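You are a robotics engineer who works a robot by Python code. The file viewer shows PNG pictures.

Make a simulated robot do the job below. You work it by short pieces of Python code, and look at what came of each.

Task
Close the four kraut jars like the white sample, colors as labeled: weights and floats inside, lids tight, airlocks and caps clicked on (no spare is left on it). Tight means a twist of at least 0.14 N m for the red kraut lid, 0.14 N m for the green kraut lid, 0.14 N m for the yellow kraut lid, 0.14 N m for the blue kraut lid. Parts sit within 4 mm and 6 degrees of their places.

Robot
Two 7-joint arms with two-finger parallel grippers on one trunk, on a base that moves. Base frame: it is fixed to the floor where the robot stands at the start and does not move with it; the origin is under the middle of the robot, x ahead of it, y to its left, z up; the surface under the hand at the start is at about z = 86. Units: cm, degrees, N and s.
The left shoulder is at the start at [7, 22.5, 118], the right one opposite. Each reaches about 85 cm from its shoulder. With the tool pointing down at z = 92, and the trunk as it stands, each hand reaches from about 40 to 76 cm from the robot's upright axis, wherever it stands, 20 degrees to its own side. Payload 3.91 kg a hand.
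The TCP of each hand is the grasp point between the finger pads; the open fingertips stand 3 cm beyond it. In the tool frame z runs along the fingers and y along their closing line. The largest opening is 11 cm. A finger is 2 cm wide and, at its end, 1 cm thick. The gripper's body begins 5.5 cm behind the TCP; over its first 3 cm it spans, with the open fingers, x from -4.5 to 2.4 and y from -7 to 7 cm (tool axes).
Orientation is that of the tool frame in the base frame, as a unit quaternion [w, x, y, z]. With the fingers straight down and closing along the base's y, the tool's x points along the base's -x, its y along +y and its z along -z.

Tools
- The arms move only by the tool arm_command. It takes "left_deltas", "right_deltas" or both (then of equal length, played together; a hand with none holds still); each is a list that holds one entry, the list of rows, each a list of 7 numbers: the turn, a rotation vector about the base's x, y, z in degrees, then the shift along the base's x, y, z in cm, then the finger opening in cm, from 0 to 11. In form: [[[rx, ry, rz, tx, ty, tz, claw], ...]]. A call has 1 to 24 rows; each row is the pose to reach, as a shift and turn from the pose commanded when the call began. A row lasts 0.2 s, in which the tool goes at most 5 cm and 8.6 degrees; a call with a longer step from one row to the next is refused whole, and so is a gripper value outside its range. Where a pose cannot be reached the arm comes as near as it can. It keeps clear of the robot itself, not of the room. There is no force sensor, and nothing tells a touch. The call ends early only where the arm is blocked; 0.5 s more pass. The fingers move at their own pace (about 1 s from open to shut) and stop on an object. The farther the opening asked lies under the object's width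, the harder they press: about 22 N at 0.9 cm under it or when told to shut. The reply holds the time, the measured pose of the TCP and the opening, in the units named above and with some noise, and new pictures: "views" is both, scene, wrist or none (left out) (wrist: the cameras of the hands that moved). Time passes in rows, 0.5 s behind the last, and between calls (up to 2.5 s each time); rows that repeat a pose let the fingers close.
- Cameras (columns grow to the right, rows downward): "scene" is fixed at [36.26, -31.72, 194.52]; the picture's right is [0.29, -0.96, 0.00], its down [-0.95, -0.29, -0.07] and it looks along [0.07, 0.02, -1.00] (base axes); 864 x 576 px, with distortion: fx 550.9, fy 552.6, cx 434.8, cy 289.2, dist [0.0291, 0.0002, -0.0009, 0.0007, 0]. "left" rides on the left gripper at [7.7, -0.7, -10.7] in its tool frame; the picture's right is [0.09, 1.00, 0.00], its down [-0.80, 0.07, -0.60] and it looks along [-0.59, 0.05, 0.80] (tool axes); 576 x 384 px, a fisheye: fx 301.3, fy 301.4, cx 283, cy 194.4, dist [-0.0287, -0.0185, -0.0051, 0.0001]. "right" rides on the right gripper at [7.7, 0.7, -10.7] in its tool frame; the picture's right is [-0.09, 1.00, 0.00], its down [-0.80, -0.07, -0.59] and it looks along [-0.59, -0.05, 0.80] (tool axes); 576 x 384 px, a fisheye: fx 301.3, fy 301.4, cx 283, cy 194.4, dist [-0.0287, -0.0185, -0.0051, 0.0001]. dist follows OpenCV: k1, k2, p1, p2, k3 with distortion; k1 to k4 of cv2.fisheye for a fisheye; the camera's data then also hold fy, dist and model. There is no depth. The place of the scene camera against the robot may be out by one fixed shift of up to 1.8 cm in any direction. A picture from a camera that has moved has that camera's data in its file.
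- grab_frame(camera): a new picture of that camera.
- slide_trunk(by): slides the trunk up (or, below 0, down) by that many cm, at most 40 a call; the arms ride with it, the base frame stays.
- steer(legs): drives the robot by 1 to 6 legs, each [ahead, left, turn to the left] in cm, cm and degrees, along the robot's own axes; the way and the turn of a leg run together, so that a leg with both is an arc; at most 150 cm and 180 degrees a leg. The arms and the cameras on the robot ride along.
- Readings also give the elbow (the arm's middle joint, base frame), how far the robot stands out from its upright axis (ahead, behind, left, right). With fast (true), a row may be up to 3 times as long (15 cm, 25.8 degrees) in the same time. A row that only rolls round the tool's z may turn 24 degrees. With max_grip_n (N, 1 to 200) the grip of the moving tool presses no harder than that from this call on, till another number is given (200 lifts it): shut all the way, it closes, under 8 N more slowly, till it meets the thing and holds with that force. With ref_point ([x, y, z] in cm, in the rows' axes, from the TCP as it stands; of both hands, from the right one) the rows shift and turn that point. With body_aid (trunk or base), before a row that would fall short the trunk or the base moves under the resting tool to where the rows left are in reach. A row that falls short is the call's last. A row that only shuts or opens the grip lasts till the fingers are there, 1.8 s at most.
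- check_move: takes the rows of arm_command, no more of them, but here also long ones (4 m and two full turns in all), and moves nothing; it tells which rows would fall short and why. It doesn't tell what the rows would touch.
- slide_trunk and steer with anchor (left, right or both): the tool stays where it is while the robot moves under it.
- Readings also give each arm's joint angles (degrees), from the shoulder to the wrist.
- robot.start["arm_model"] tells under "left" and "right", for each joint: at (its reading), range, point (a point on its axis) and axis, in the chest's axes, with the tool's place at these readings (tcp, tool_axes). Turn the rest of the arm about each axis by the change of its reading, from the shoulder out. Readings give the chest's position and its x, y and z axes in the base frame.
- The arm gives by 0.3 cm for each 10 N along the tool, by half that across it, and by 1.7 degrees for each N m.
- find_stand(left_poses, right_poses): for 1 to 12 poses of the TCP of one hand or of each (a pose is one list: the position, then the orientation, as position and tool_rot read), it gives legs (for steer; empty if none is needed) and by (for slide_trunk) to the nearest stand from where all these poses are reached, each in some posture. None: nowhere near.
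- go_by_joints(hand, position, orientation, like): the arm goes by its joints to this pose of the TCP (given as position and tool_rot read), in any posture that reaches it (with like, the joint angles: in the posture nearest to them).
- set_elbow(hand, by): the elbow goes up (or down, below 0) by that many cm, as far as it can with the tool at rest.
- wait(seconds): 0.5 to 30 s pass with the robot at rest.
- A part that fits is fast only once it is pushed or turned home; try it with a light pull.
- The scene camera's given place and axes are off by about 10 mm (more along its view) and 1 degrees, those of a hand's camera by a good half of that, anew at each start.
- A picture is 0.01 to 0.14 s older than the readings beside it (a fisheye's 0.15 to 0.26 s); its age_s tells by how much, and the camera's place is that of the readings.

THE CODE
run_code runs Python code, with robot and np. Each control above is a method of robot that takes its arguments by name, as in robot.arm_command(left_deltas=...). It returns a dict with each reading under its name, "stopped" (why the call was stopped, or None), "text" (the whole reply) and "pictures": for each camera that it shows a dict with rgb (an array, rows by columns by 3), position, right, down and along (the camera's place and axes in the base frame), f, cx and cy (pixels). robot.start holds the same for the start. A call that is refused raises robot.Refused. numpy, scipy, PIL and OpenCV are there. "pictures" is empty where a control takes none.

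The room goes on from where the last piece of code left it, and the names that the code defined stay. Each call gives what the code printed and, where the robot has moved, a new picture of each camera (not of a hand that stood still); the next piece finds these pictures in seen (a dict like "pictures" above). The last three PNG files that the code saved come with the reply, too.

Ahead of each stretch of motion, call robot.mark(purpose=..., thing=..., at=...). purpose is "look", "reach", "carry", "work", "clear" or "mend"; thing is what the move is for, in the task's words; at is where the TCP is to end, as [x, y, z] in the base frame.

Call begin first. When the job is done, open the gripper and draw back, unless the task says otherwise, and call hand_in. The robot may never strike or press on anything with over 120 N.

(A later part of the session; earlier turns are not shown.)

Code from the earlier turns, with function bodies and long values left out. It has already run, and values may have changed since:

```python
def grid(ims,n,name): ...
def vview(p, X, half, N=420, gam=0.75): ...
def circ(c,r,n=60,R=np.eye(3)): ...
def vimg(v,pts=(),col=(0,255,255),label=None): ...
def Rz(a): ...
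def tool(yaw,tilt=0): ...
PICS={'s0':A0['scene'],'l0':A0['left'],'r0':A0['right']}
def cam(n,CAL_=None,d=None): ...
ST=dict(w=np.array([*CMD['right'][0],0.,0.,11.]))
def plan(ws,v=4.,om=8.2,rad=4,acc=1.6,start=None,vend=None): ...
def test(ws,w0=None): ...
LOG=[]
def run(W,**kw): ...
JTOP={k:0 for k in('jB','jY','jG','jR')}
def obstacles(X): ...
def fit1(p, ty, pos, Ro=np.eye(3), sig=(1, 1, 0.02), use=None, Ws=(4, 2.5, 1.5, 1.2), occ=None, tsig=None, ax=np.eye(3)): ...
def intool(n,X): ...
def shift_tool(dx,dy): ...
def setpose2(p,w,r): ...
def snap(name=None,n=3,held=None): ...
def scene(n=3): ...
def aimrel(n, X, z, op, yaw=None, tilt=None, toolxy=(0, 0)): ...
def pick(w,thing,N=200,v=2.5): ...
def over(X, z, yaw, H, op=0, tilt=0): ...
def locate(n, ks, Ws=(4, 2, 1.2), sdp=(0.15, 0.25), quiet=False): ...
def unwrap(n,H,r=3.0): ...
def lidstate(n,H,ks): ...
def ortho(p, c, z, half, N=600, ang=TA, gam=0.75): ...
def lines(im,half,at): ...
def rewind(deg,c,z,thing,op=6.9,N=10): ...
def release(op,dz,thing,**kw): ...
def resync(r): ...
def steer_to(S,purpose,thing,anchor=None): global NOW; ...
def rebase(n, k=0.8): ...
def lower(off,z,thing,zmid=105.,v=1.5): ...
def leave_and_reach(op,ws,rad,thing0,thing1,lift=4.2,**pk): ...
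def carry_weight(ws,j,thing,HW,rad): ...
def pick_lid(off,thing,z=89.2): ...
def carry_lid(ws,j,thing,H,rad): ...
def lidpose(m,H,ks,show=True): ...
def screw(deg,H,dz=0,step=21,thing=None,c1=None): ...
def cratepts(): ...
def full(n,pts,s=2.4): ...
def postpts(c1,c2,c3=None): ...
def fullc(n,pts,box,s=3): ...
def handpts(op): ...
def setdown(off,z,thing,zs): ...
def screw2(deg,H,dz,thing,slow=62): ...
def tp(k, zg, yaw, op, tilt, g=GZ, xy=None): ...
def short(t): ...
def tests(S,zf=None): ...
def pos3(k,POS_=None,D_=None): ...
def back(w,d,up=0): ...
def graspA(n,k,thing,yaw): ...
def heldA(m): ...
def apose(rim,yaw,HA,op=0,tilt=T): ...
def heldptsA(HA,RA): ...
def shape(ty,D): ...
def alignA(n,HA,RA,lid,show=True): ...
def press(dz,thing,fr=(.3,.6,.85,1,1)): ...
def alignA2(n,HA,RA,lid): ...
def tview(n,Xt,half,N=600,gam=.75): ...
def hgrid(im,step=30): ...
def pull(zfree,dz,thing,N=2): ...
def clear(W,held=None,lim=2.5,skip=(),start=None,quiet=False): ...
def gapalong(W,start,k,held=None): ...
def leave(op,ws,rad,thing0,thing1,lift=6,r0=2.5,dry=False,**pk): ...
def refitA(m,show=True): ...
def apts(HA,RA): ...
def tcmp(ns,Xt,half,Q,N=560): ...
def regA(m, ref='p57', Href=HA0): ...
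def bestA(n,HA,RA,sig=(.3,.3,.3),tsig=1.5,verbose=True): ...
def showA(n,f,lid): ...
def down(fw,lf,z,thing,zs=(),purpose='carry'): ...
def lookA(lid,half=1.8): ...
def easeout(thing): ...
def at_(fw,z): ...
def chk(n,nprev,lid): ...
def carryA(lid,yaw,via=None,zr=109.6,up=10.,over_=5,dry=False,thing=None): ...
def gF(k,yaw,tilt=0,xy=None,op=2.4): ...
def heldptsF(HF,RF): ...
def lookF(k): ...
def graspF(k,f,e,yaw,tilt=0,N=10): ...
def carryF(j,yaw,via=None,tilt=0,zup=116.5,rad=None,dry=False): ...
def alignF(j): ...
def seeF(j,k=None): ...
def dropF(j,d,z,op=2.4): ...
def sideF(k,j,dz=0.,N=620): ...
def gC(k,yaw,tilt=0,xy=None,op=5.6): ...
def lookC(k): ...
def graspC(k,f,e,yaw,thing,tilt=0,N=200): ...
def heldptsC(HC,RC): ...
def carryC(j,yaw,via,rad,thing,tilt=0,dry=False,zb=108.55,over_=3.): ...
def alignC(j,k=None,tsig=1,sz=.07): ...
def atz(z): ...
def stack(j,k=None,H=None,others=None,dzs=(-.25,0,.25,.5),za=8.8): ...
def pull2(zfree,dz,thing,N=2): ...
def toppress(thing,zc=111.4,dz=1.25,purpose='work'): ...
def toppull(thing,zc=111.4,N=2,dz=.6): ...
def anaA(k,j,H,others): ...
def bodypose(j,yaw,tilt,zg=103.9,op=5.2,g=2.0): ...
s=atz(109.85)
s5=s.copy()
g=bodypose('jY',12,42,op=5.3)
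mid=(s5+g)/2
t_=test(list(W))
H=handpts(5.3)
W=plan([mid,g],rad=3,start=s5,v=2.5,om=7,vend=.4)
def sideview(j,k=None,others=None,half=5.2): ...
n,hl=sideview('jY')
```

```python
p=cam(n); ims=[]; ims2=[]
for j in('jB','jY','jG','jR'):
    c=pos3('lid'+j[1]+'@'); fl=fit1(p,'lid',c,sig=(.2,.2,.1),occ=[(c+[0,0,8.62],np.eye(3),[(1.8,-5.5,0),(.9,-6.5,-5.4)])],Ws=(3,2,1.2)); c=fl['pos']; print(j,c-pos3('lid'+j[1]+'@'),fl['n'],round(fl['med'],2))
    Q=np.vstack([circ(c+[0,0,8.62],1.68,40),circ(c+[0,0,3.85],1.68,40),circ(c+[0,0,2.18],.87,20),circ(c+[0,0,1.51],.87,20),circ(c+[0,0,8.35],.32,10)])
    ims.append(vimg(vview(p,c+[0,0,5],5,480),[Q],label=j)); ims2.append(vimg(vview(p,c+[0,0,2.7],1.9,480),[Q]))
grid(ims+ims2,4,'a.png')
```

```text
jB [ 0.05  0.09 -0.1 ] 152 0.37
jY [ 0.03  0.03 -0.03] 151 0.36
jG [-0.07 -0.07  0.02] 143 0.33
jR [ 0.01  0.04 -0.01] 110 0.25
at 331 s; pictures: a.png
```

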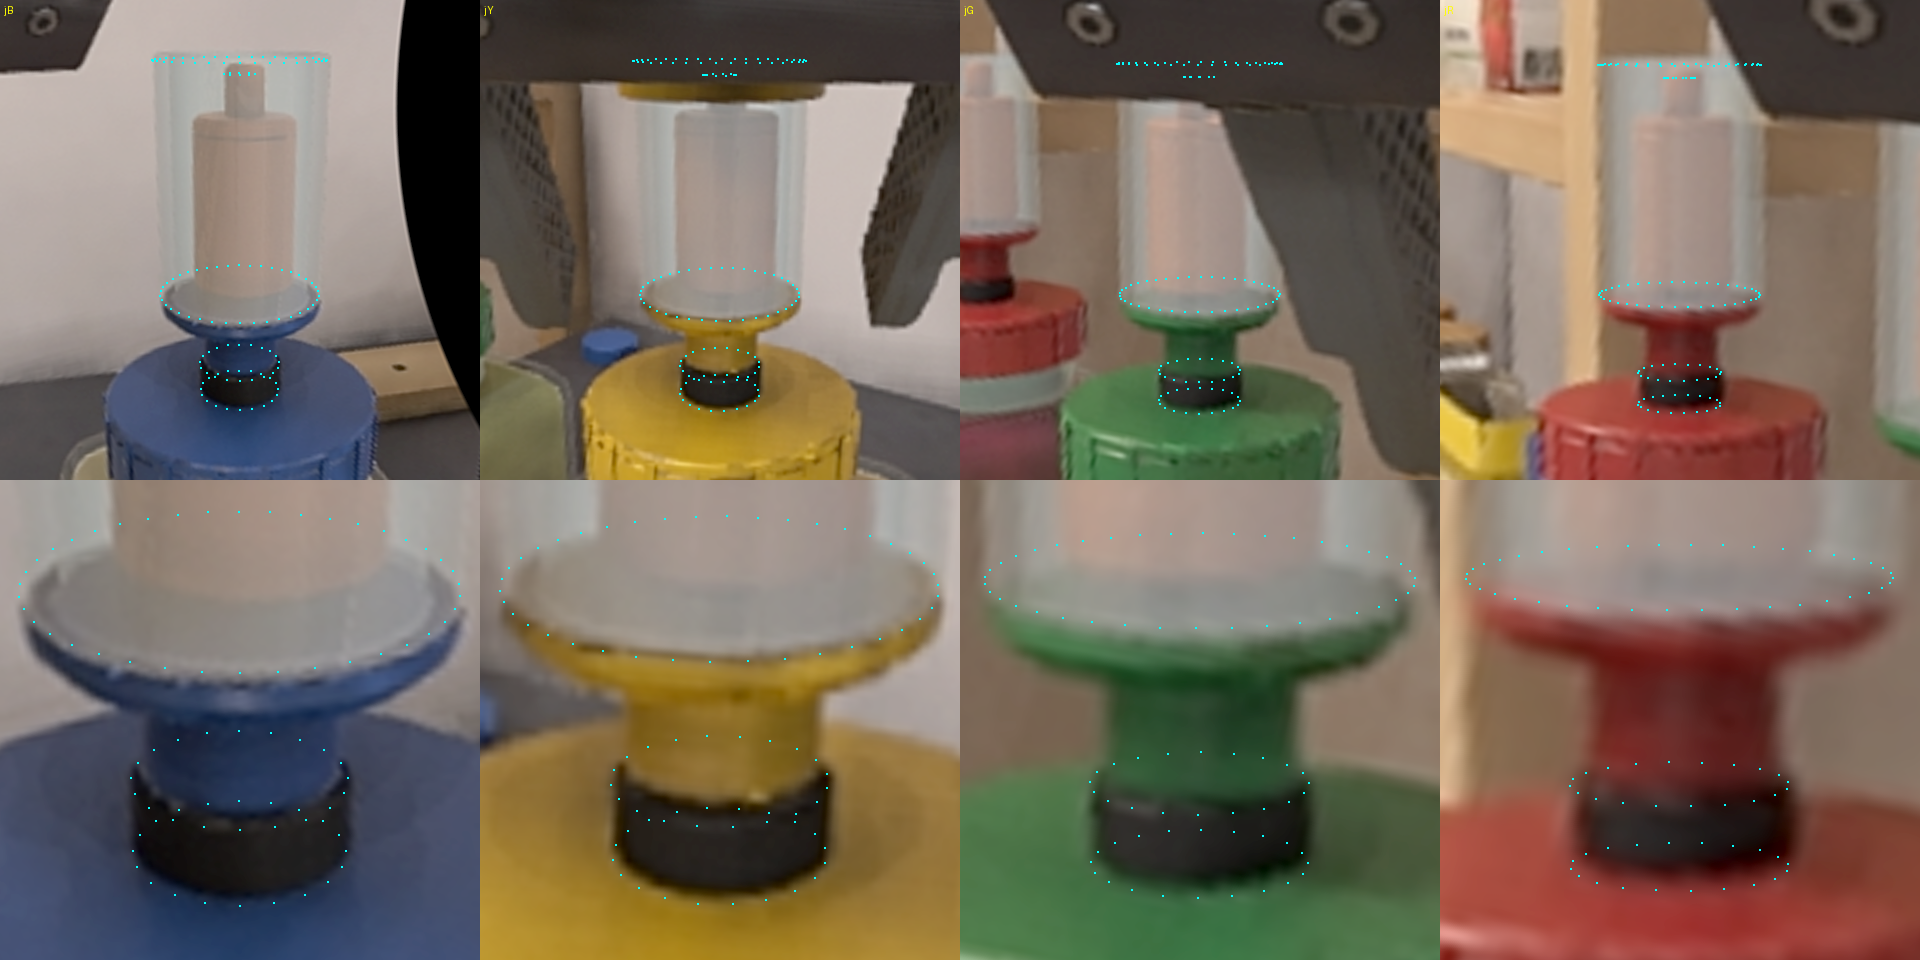

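```python
w=ST['w'].copy(); w[5]=0; zg=w[2]
robot.mark(purpose='mend',thing='yellow airlock',at=[round(float(w[0]),1),round(float(w[1]),1),round(zg+2.5,1)])
run([w],max_grip_n=200); k0,_=sideview('jY')
run([atz(zg+x) for x in(.2,.5,.9,1.5,2.1,2.5,2.5,2.2,1.8,1.5,1.35,1.3)]); n,hl=sideview('jY'); grid([PICS[k0]['im'],PICS[n]['im'],PICS[n]['im2']],3,'a.png')
```

```text
t=332.4 rows 1 tcp [44.85, -23.95, 105.23] d [ 0.16  0.11 -0.16] op 3.32 q [35.2, 128.8, -60.9, 143.7, -27.9, -27.9, 137.4] elb uv [ 35. -39.] 142.24 chest z 127.7 [40.0, -310.0] {}
p129 errs cam,tcp,rotcam,rottcp [ 0.08  0.14 -0.1   0.16  0.11 -0.16 -0.06  0.66 -0.18 -0.04  0.53 -0.19]
p129 cmd z 105.39 hand-lid (fwd,left,up) [-1.38  0.02  5.83] lid [ 46.14 -23.69  99.45] 150 0.37
t=335.4 rows 12 tcp [44.76, -23.97, 106.36] d [ 0.07  0.09 -0.33] op 3.32 q [87.6, 122.8, -90.9, 143.4, -56.0, -31.3, 129.1] elb uv [ 34. -44.] 128.39 chest z 127.9 [40.0, -300.0] {}
p130 errs cam,tcp,rotcam,rottcp [ 0.12  0.05 -0.11  0.07  0.09 -0.33  0.13  0.26 -0.1   0.05  0.29 -0.04]
p130 cmd z 106.69 hand-lid (fwd,left,up) [-1.41 -0.01  7.05] lid [ 46.15 -23.7   99.46] 145 0.35
at 335 s; pictures: scene, right, a.png
```

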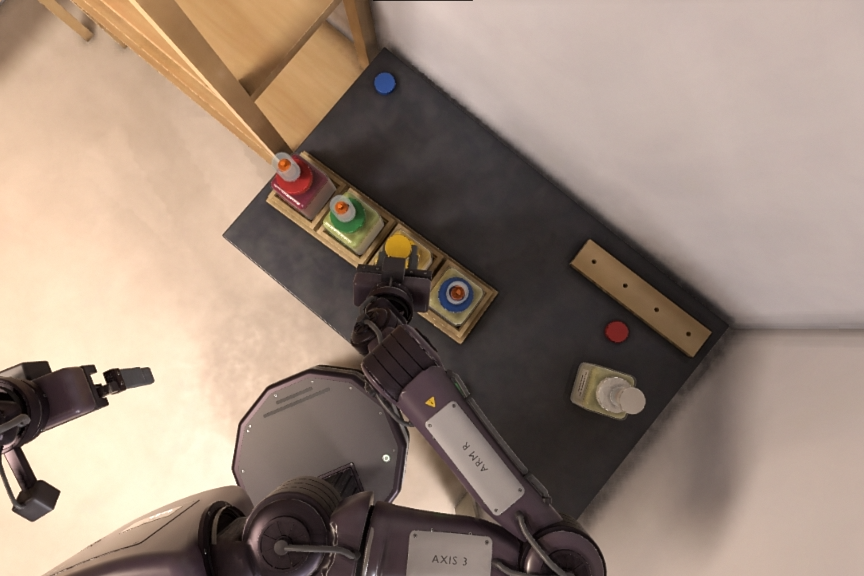

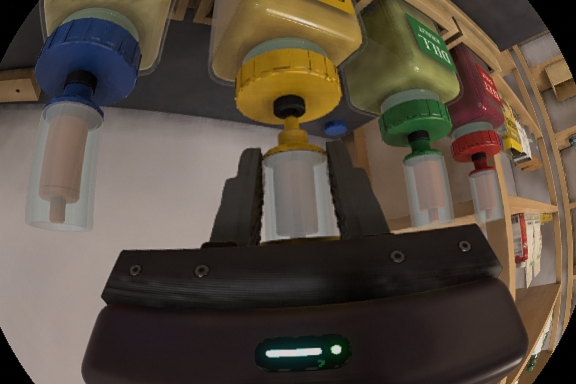

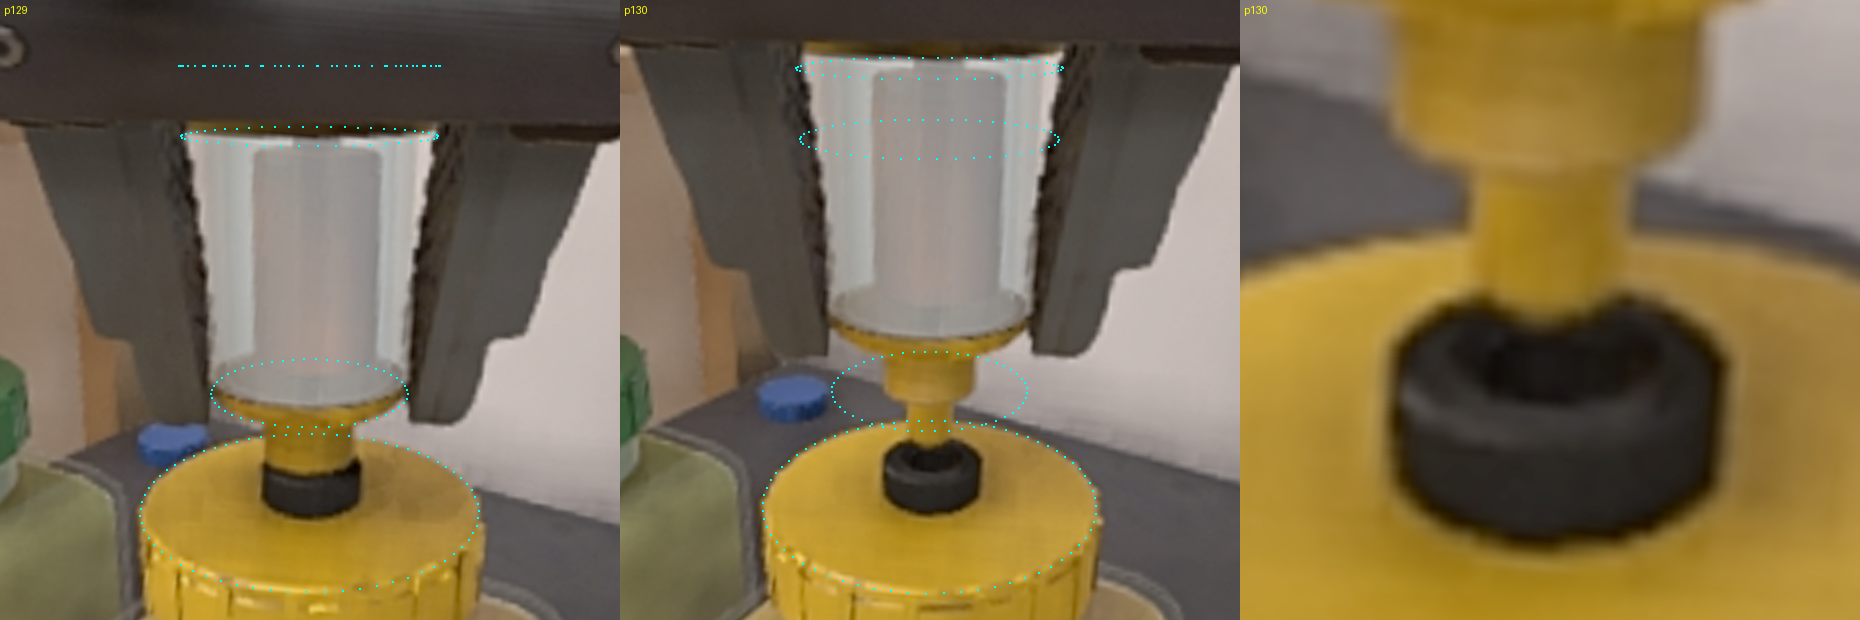

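```python
down(.04,-.03,105.75,'yellow airlock',zs=[106.5,106.25,106.0,105.8,105.75],purpose='mend'); n,hl=sideview('jY'); grid([PICS[n]['im'],PICS[n]['im2']],2,'a.png')
```

```text
t=337.3 rows 6 tcp [44.92, -24.02, 105.72] d [ 0.18  0.06 -0.03] op 3.32 q [86.9, 122.6, -92.8, 142.7, -53.5, -32.4, 127.6] elb uv [ 34. -44.] 128.41 chest z 127.95 [40.0, -310.0] {}
p131 errs cam,tcp,rotcam,rottcp [ 0.1   0.07  0.02  0.18  0.06 -0.03  0.    0.32 -0.09  0.04  0.43 -0.04]
p131 cmd z 105.75 hand-lid (fwd,left,up) [-1.33 -0.05  6.33] lid [ 46.14 -23.71  99.41] 147 0.39
at 337 s; pictures: scene, right, a.png
```

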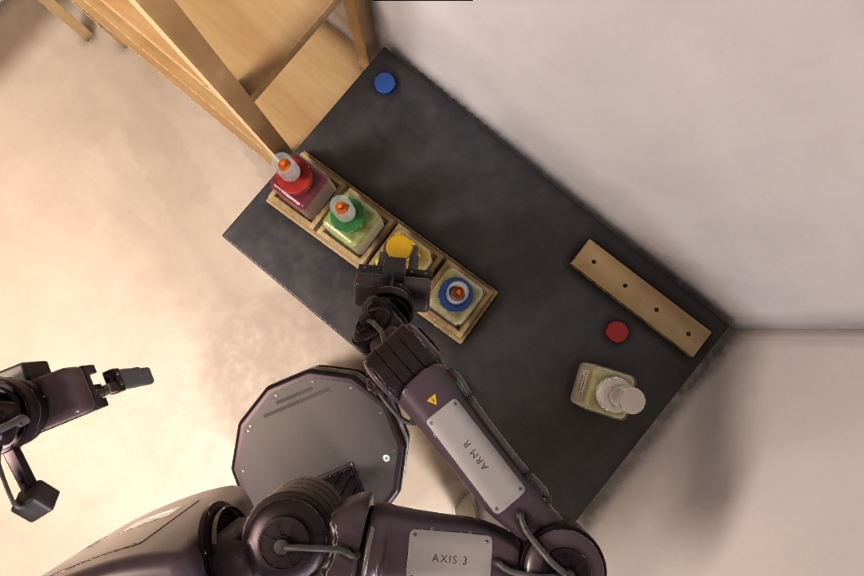

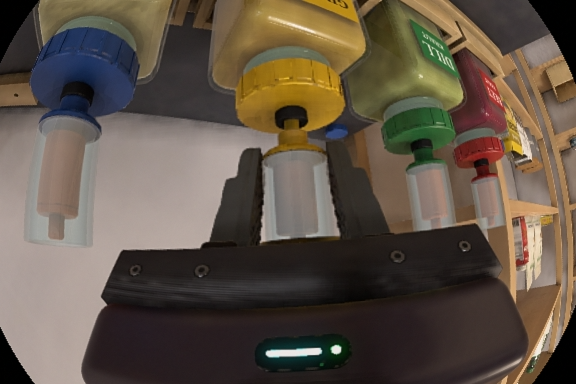

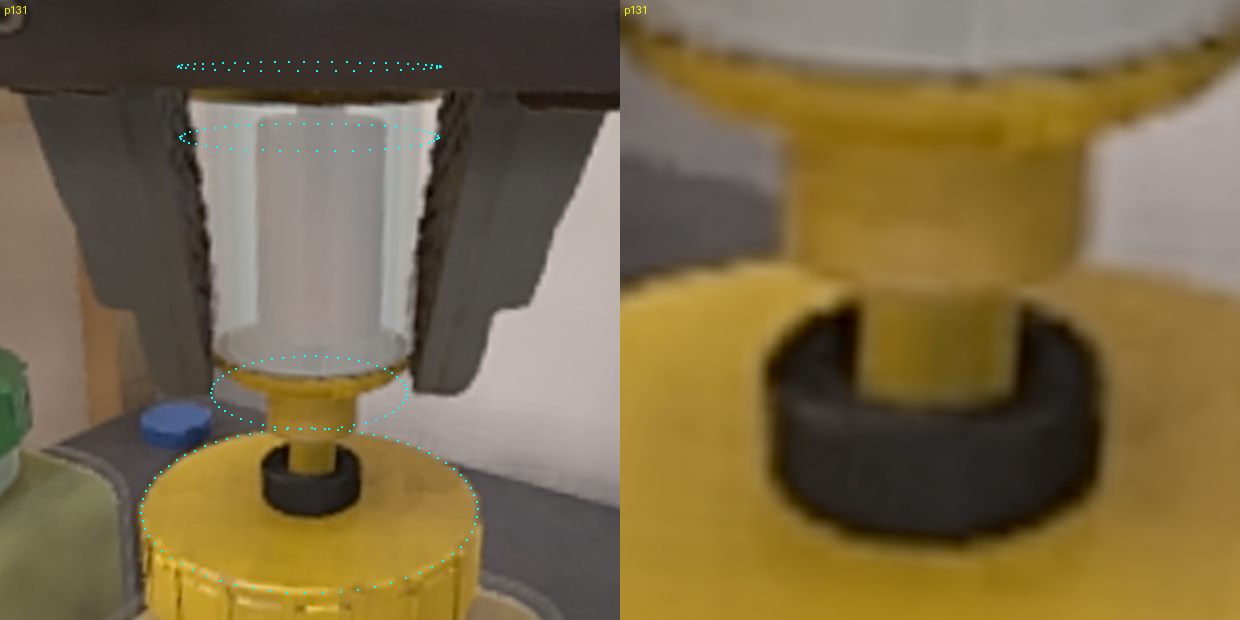

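```python
down(-.03,.02,105.3,'yellow airlock',zs=[105.55,105.38,105.3],purpose='mend'); k1,hl=sideview('jY')
if hl[2]<6.05:
    down(0,0,104.6,'yellow airlock',zs=[105.05,104.8,104.65,104.6],purpose='mend'); n,hl=sideview('jY')
else: n=k1
grid([PICS['p129']['im2'],PICS[k1]['im2'],PICS[n]['im2']],3,'a.png')
```

```text
t=338.1 rows 4 tcp [44.88, -24.12, 105.18] d [ 0.18 -0.05 -0.12] op 3.32 q [86.5, 122.6, -94.1, 142.6, -51.6, -33.3, 126.5] elb uv [ 34. -44.] 128.36 chest z 127.96 [40.0, -300.0] {}
p132 errs cam,tcp,rotcam,rottcp [ 0.07  0.15 -0.06  0.18 -0.05 -0.12 -0.07  0.23 -0.13  0.01  0.07 -0.19]
p132 cmd z 105.3 hand-lid (fwd,left,up) [-1.34 -0.    5.8 ] lid [ 46.11 -23.75  99.43] 152 0.38
t=339.2 rows 5 tcp [44.88, -24.0, 105.08] d [0.18 0.07 0.48] op 3.32 q [86.1, 122.9, -94.9, 142.6, -50.0, -34.1, 125.5] elb uv [ 34. -44.] 128.41 chest z 128.04 [50.0, -300.0] {}
p133 errs cam,tcp,rotcam,rottcp [ 0.03 -0.03  0.52  0.18  0.07  0.48 -0.02 -0.25 -0.2   0.02 -0.45 -0.08]
p133 cmd z 104.6 hand-lid (fwd,left,up) [-1.39 -0.04  5.68] lid [ 46.14 -23.73  99.32] 155 0.34
at 339 s; pictures: scene, right, a.png
```

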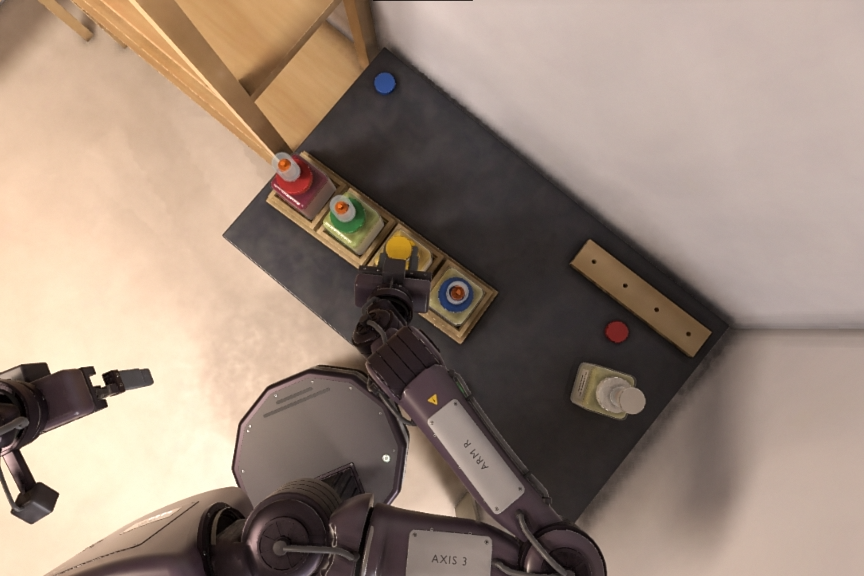

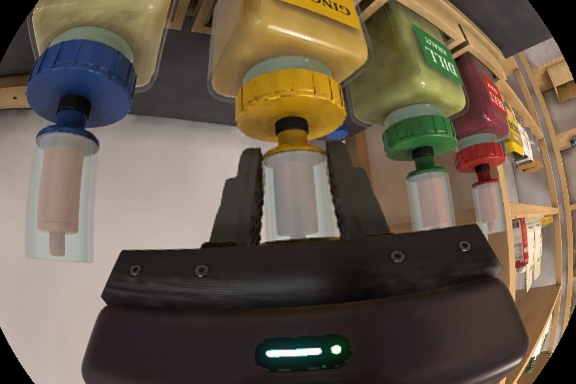

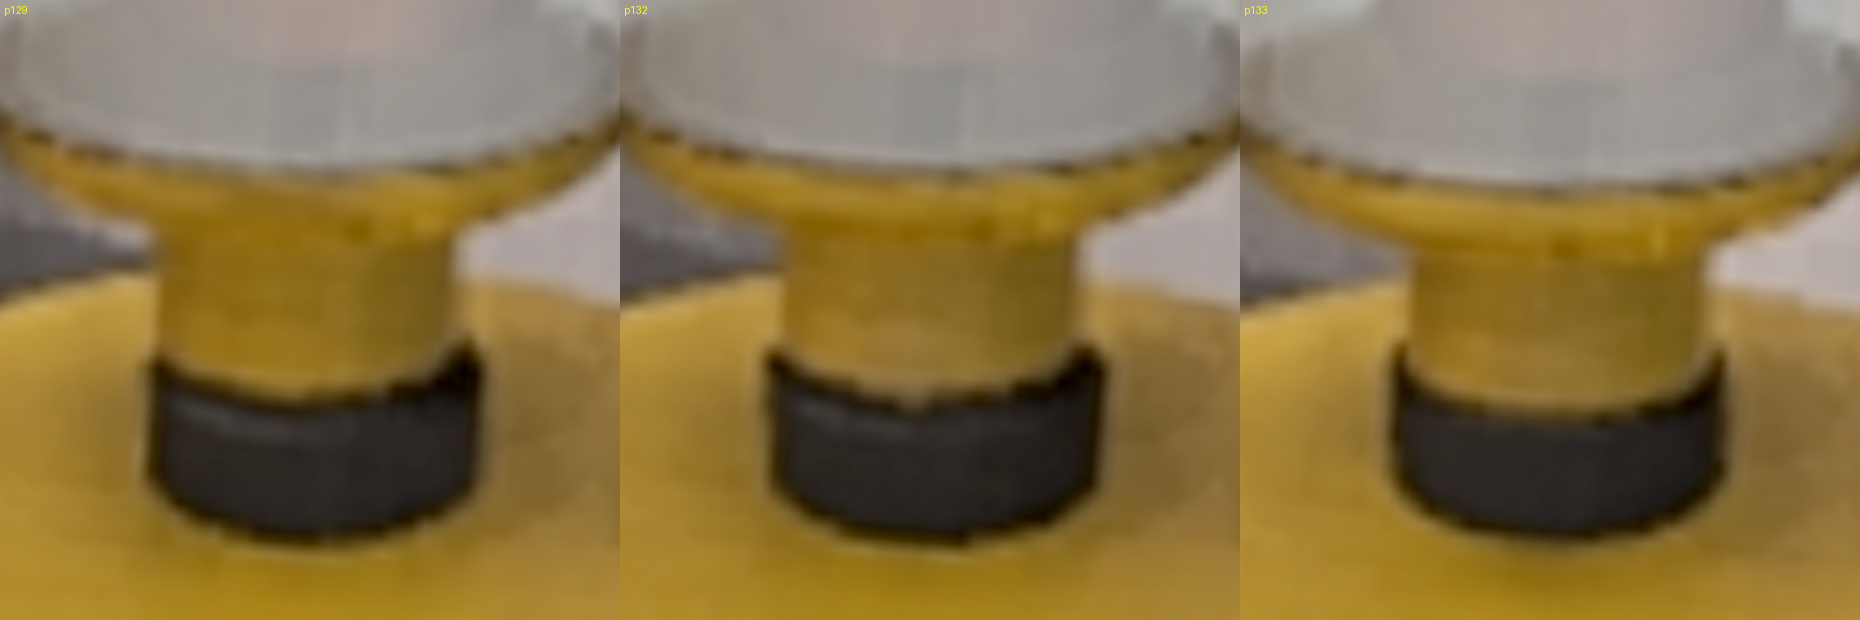

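```python
w=ST['w'].copy(); robot.mark(purpose='work',thing='yellow airlock',at=[round(float(w[0]),1),round(float(w[1]),1),105.9])
run([atz(105.0),atz(105.28)]); run([atz(105.28)],max_grip_n=2); k1,_=sideview('jY')
run([atz(105.28+x) for x in(.08,.2,.35,.5,.62,.62)]); k2,_=sideview('jY')
grid([PICS[k]['im2'] for k in(n,k1,k2)]+[PICS[k]['im'] for k in(n,k1,k2)],3,'a.png')
```

```text
t=339.8 rows 2 tcp [44.91, -24.0, 105.1] d [ 0.21  0.07 -0.18] op 3.32 q [86.2, 123.0, -94.3, 142.8, -50.8, -33.7, 126.1] elb uv [ 34. -44.] 128.41 chest z 128.06 [40.0, -300.0] {}
t=340.4 rows 1 tcp [44.91, -23.99, 105.11] d [ 0.21  0.08 -0.17] op 3.38 q [86.1, 122.4, -93.8, 142.5, -51.9, -33.3, 126.9] elb uv [ 34. -44.] 128.59 chest z 128.09 [40.0, -300.0] {}
p134 errs cam,tcp,rotcam,rottcp [ 0.2   0.07 -0.06  0.21  0.08 -0.17 -0.15  0.45 -0.25 -0.12  0.31 -0.24]
p134 cmd z 105.28 hand-lid (fwd,left,up) [-1.42 -0.03  5.73] lid [ 46.25 -23.68  99.46] 150 0.29
t=341.8 rows 6 tcp [44.79, -23.99, 105.64] d [ 0.09  0.08 -0.26] op 3.38 q [86.4, 122.5, -92.2, 143.0, -53.6, -32.6, 128.2] elb uv [ 34. -44.] 128.64 chest z 128.09 [40.0, -310.0] {}
p135 errs cam,tcp,rotcam,rottcp [-0.07  0.14 -0.09  0.09  0.08 -0.26 -0.23  0.31 -0.24 -0.11  0.16 -0.23]
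p135 cmd z 105.9 hand-lid (fwd,left,up) [-1.37 -0.01  6.21] lid [ 46.05 -23.68  99.55] 147 0.35
at 342 s; pictures: scene, right, a.png
```

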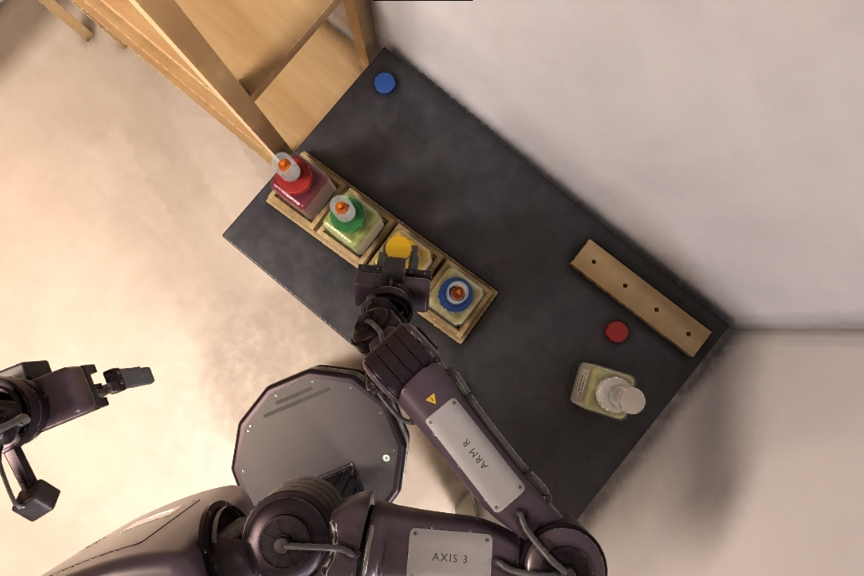

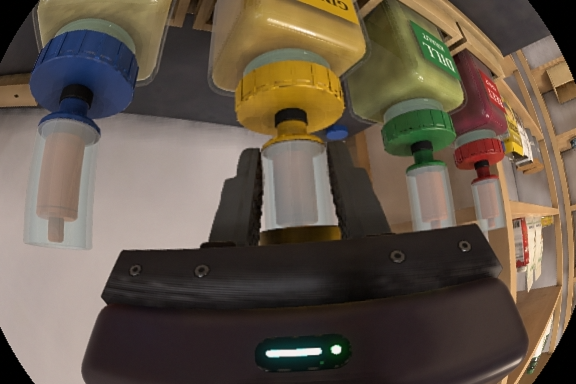

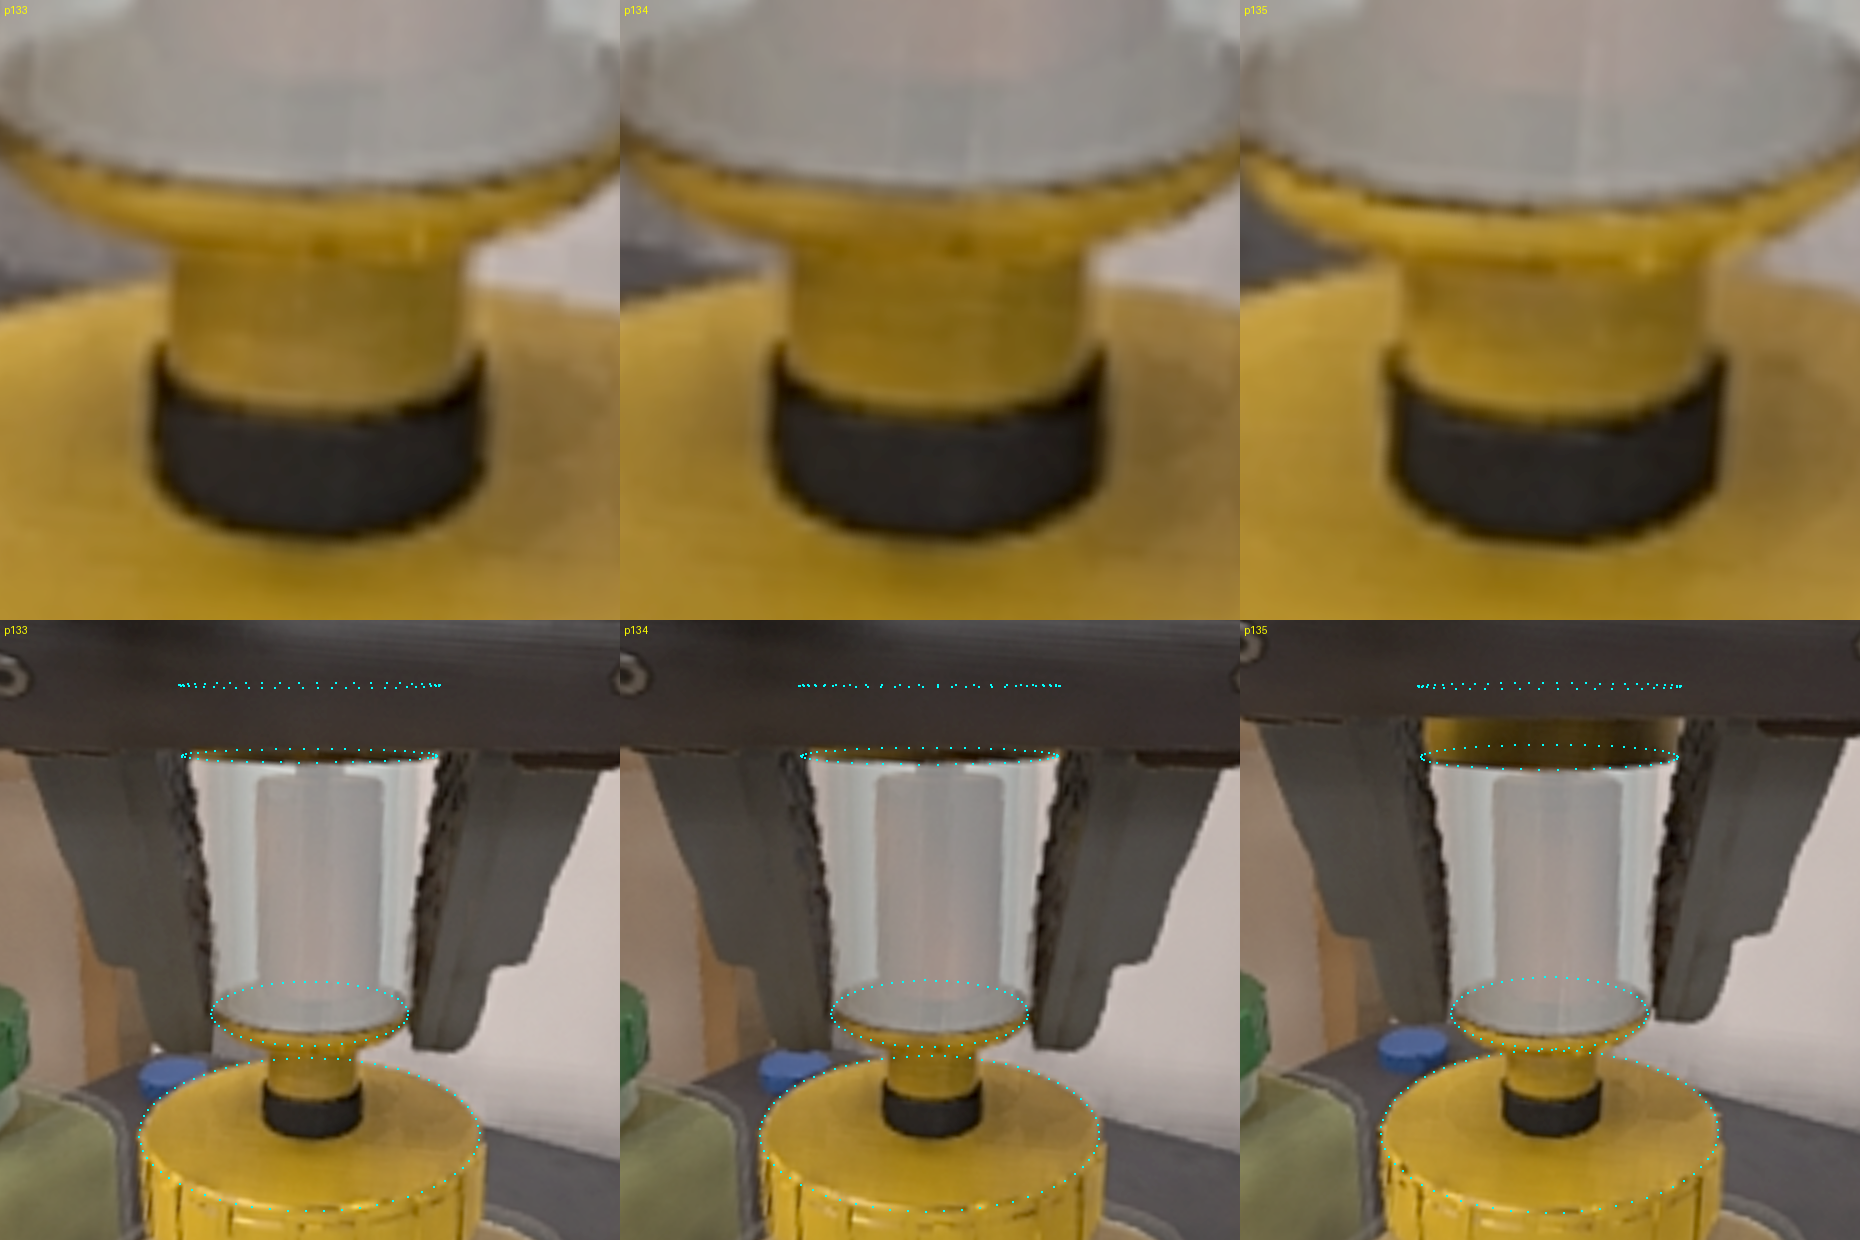

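```python
w=ST['w'].copy(); w[5]=5.0; zc=109.3
robot.mark(purpose='work',thing='yellow cap',at=[round(float(w[0]),1),round(float(w[1]),1),zc+.6])
run([atz(105.9)]+[atz(z) for z in(106.4,107.4,108.4,109.05,zc)],max_grip_n=200)
k0,hl=sideview('jY'); w=ST['w'].copy(); w[:2]-=(Rz(12)@[0,hl[1],0])[:2]; w[5]=0
run([atz(zc)],max_grip_n=2); k1,_=sideview('jY')
run([atz(zc+x) for x in(.08,.2,.35,.5,.62,.62)]); k2,_=sideview('jY')
for k in(k0,k1,k2):
    p=cam(k); c=pos3('lidY@'); fl=fit1(p,'lid',c,sig=(.3,.3,.1),occ=[(c+[0,0,8.62],np.eye(3),[(1.8,-5.5,0),(.9,-6.5,-5.4)])],Ws=(4,2,1.2)); c=fl['pos']
    Q=np.vstack([circ(c+[0,0,7.88],2.03,50),circ(c+[0,0,8.95],2.03,50),circ(c+[0,0,8.62-5.05],1.68,50),circ(c+[0,0,1.51],2.96,70)]); PICS[k]['im']=vimg(vview(p,c+[0,0,5.5],5.5,620),[Q],label=k)
grid([PICS[k]['im2'] for k in(k0,k1,k2)]+[PICS[k]['im'] for k in(k0,k1,k2)],3,'a.png')
```

```text
t=343.6 rows 6 tcp [44.84, -23.97, 109.11] d [ 0.14  0.1  -0.19] op 4.99 q [102.9, 121.5, -92.5, 143.8, -71.5, -28.3, 133.4] elb uv [ 35. -44.] 124.52 chest z 127.89 [40.0, -300.0] {}
p136 errs cam,tcp,rotcam,rottcp [ 0.01  0.07  0.09  0.14  0.1  -0.19 -0.    0.24 -0.19  0.09  0.29 -0.14]
p136 cmd z 109.3 hand-lid (fwd,left,up) [-1.41  0.03  9.63] lid [ 46.15 -23.74  99.63] 140 0.36
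t=345.8 rows 1 tcp [44.75, -24.02, 109.14] d [ 0.04  0.08 -0.16] op 4.06 q [104.2, 122.1, -93.5, 143.8, -71.5, -28.5, 132.8] elb uv [ 34. -44.] 124.16 chest z 127.88 [40.0, -300.0] {}
p137 errs cam,tcp,rotcam,rottcp [ 0.18  0.06 -0.13  0.04  0.08 -0.16  0.17  0.19 -0.2   0.15  0.19 -0.25]
p137 cmd z 109.3 hand-lid (fwd,left,up) [-1.38  0.01  9.66] lid [ 46.15 -23.76  99.53] 140 0.39
t=347.6 rows 6 tcp [44.81, -24.14, 109.71] d [ 0.1  -0.04 -0.21] op 4.06 q [104.4, 121.8, -91.6, 143.9, -73.3, -27.0, 133.8] elb uv [ 35. -44.] 123.98 chest z 127.88 [40.0, -300.0] {}
p138 errs cam,tcp,rotcam,rottcp [ 0.16  0.02 -0.05  0.1  -0.04 -0.21  0.2   0.25 -0.21  0.18  0.45 -0.11]
p138 cmd z 109.92 hand-lid (fwd,left,up) [-1.38 -0.12 10.34] lid [ 46.14 -23.7   99.48] 138 0.31
at 348 s; pictures: scene, right, a.png
```

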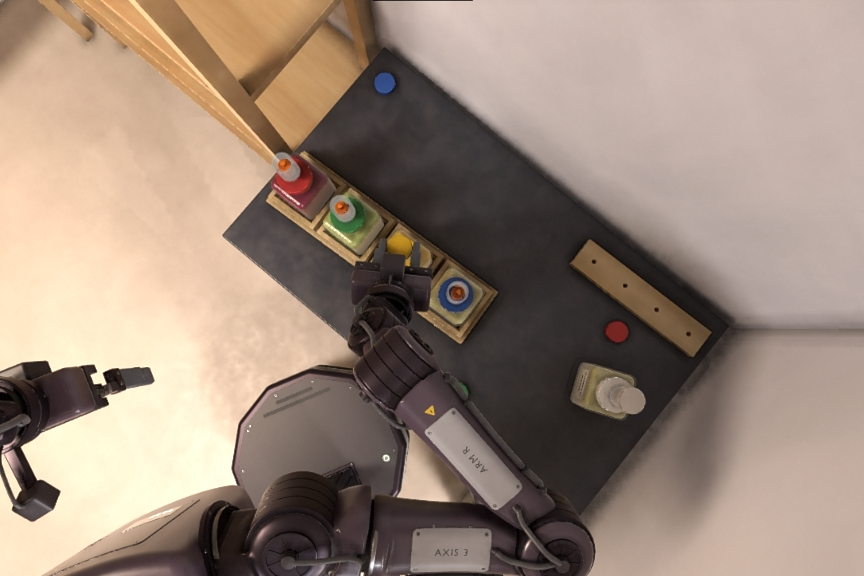

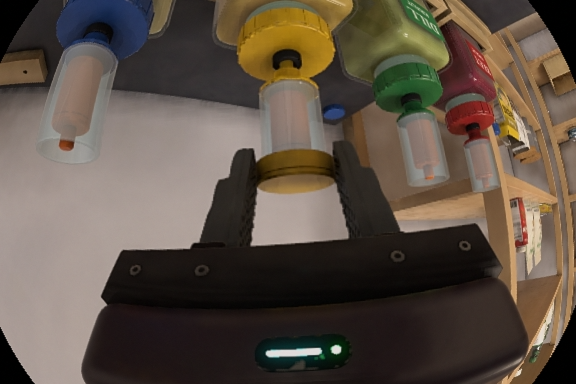

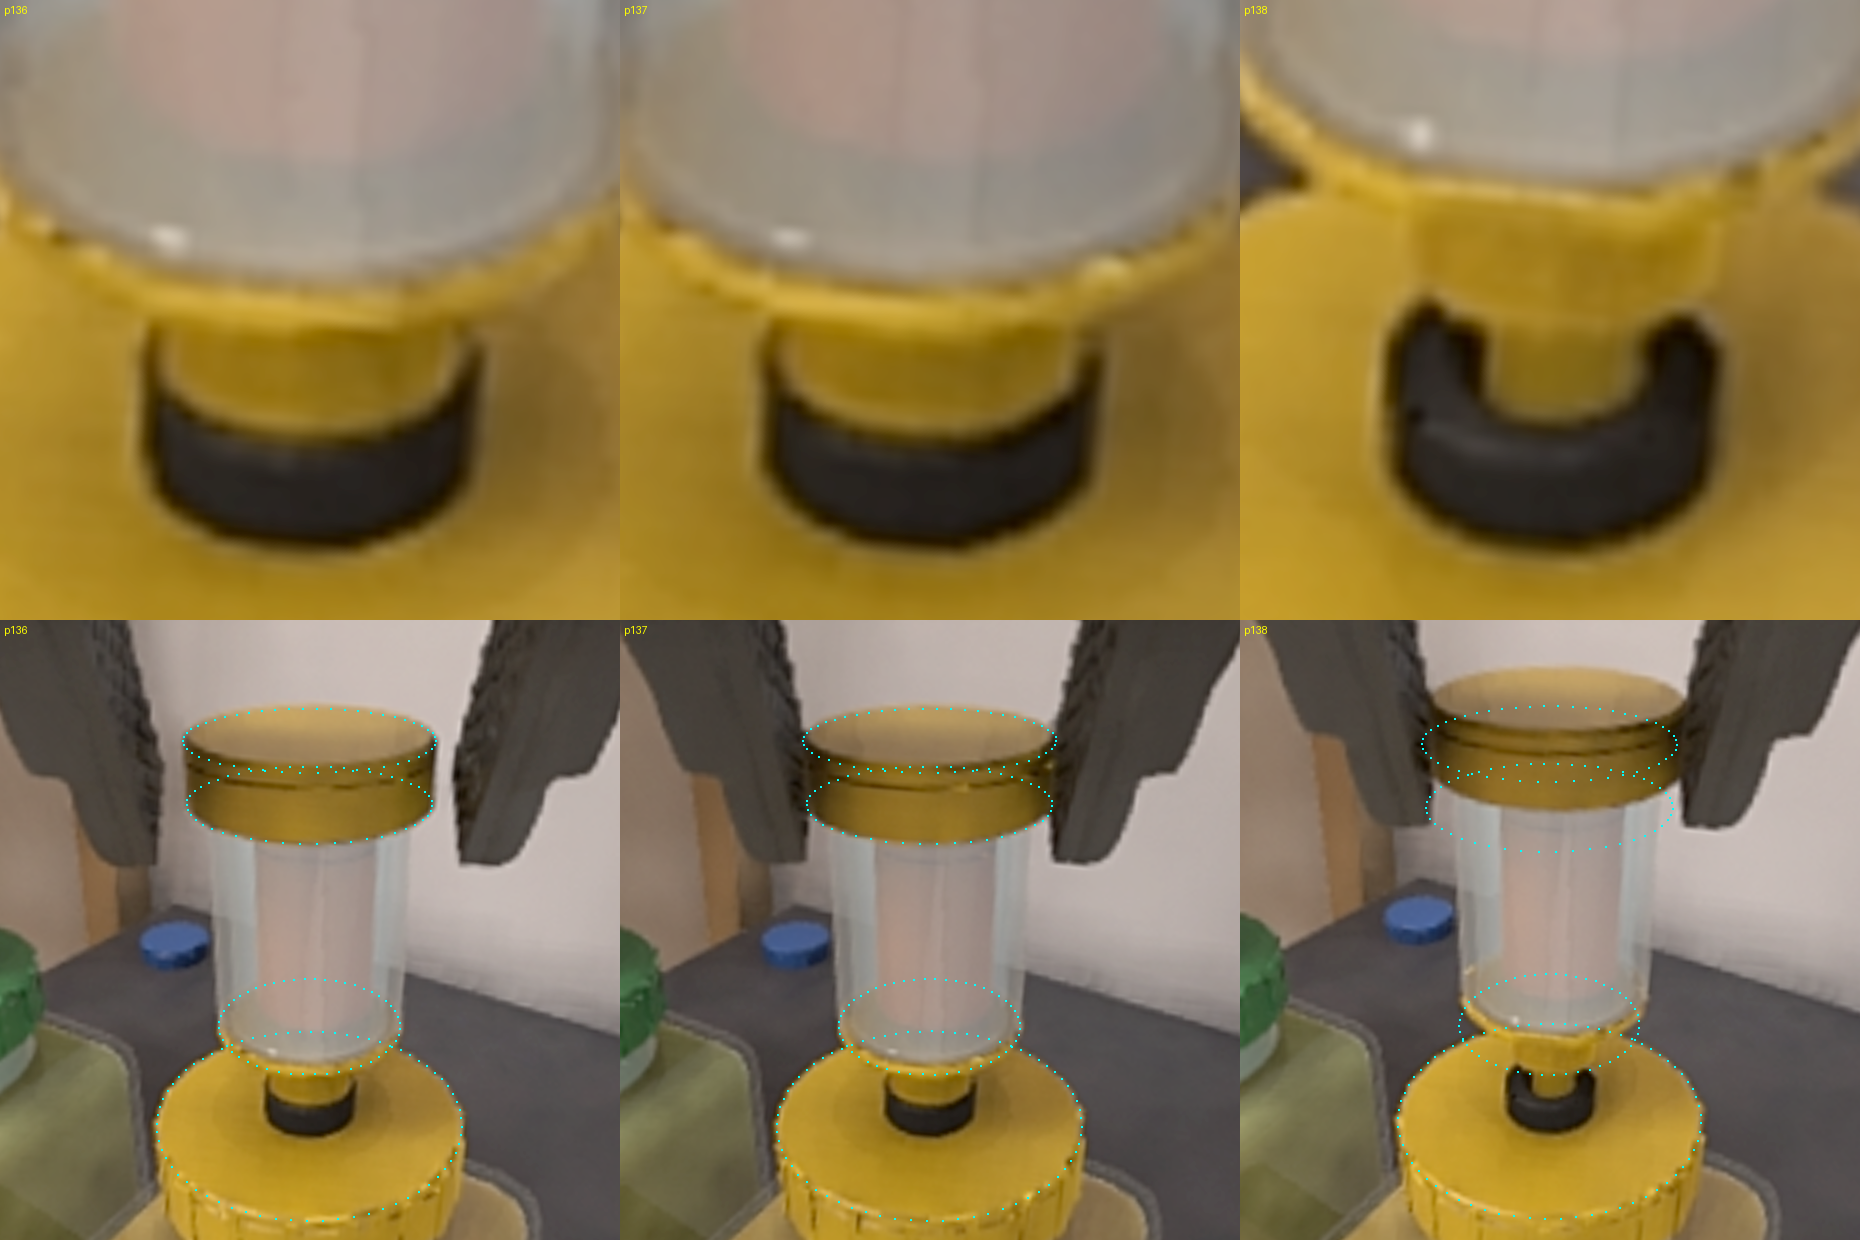

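```python
w=ST['w'].copy(); w[:2]+=(Rz(12)@[0,.08,0])[:2]
robot.mark(purpose='mend',thing='yellow airlock',at=[round(float(w[0]),1),round(float(w[1]),1),110.6])
run([atz(z) for z in(110.05,110.4,110.9,111.3,111.4,111.1,110.75,110.6,110.55)],max_grip_n=200); n,hl=sideview('jY'); grid([PICS['p130']['im2'],PICS[n]['im2'],PICS[n]['im']],3,'a.png')
```

```text
t=350.3 rows 9 tcp [44.84, -23.89, 110.36] d [ 0.15  0.13 -0.19] op 3.99 q [113.5, 121.0, -95.8, 143.7, -79.8, -27.0, 134.8] elb uv [ 35. -42.] 121.73 chest z 127.77 [30.0, -300.0] {}
p139 errs cam,tcp,rotcam,rottcp [ 0.04  0.13 -0.23  0.15  0.13 -0.19  0.16  0.34 -0.19  0.18  0.45 -0.11]
p139 cmd z 110.55 hand-lid (fwd,left,up) [-1.33  0.06 10.93] lid [ 46.08 -23.7   99.45] 125 0.32
at 350 s; pictures: scene, right, a.png
```

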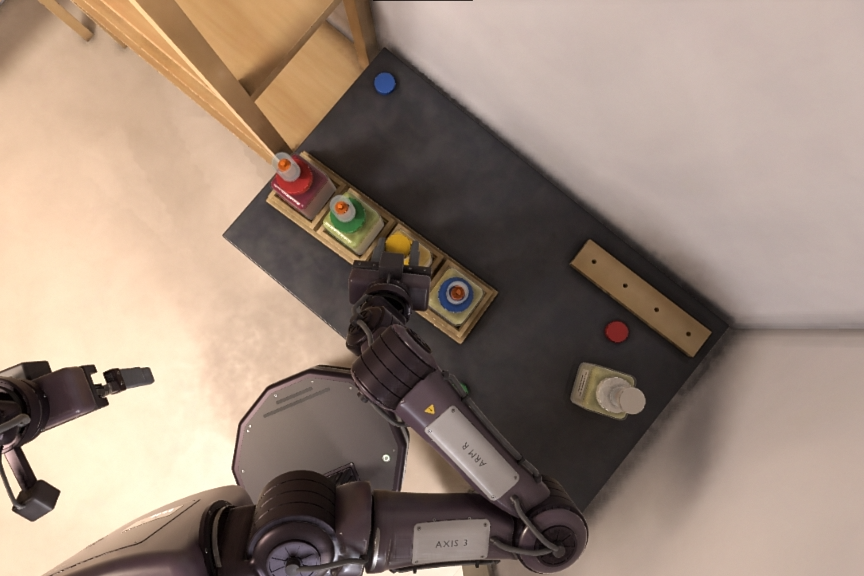

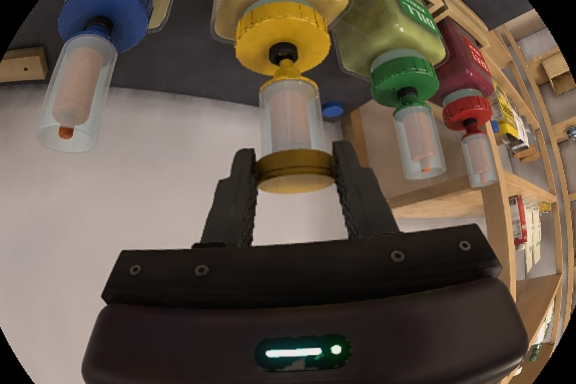

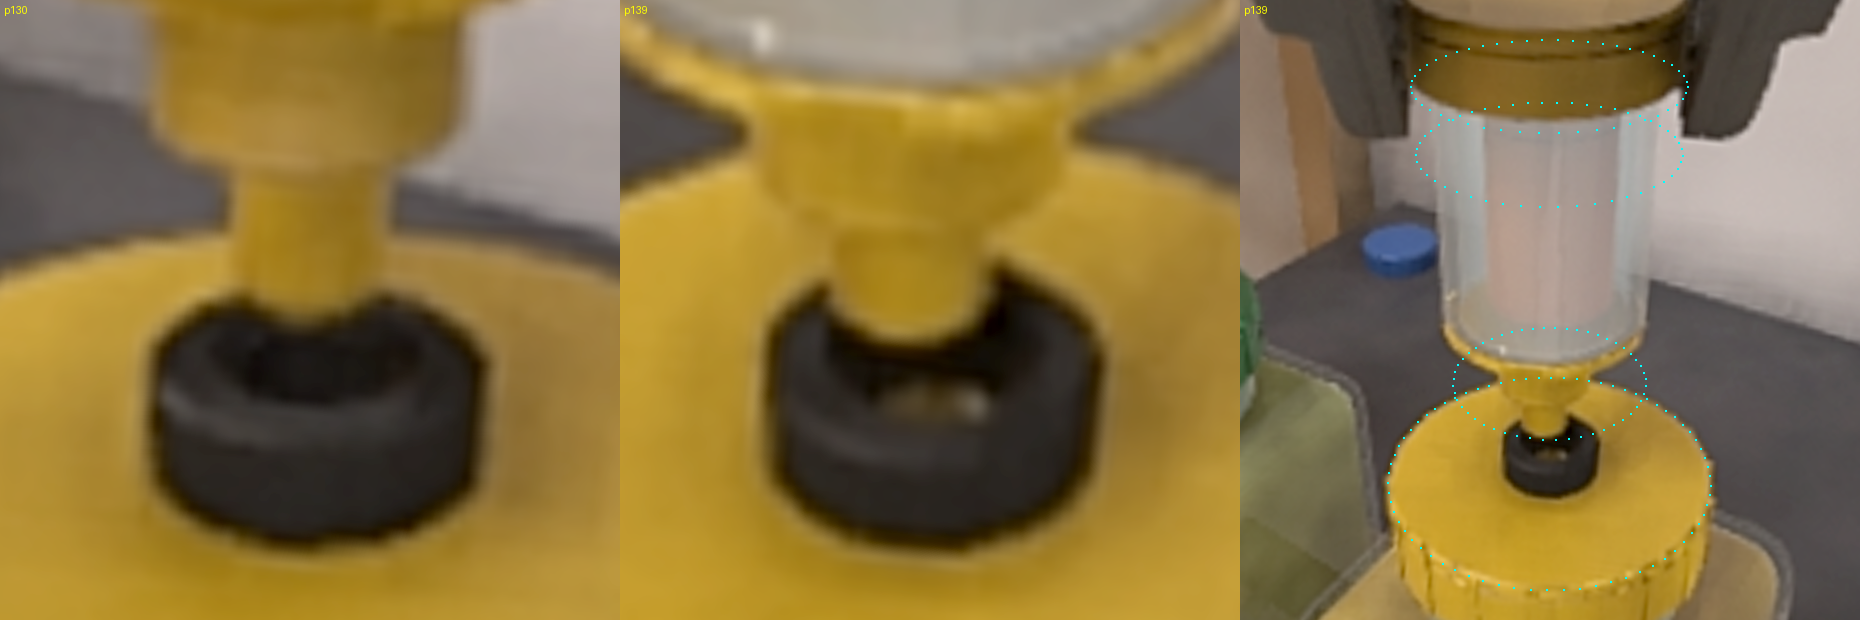

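```python
down(-.04,-.11,109.3,'yellow airlock',zs=[110.4,110.15,109.85,109.55,109.35],purpose='mend'); k1,hl=sideview('jY')
if hl[2]<9.95:
    down(0,0,108.5,'yellow airlock',zs=[109.0,108.7,108.55,108.5],purpose='mend'); n,hl=sideview('jY')
else: n=k1
grid([PICS[k]['im2'] for k in('p137',k1,n)]+[PICS[k]['im'] for k in('p137',k1,n)],3,'a.png')
```

```text
t=352.0 rows 6 tcp [44.72, -24.01, 109.23] d [ 0.04  0.12 -0.07] op 3.99 q [108.3, 122.1, -94.8, 143.9, -74.8, -28.0, 133.2] elb uv [ 35. -44.] 122.76 chest z 127.4 [40.0, -300.0] {}
p140 errs cam,tcp,rotcam,rottcp [-0.03  0.01  0.04  0.04  0.12 -0.07  0.27  0.27 -0.19  0.18  0.45 -0.11]
p140 cmd z 109.3 hand-lid (fwd,left,up) [-1.47 -0.03  9.82] lid [ 46.11 -23.75  99.47] 137 0.33
t=353.1 rows 5 tcp [44.75, -24.12, 109.02] d [0.07 0.01 0.52] op 4.01 q [104.3, 122.8, -93.9, 144.1, -70.7, -29.1, 132.1] elb uv [ 34. -44.] 123.79 chest z 127.66 [40.0, -300.0] {}
p141 errs cam,tcp,rotcam,rottcp [-0.    0.14  0.58  0.07  0.01  0.52  0.37 -0.53 -0.35  0.38 -0.62 -0.33]
p141 cmd z 108.5 hand-lid (fwd,left,up) [-1.44  0.    9.6 ] lid [ 46.12 -23.78  99.34] 141 0.38
at 353 s; pictures: scene, right, a.png
```

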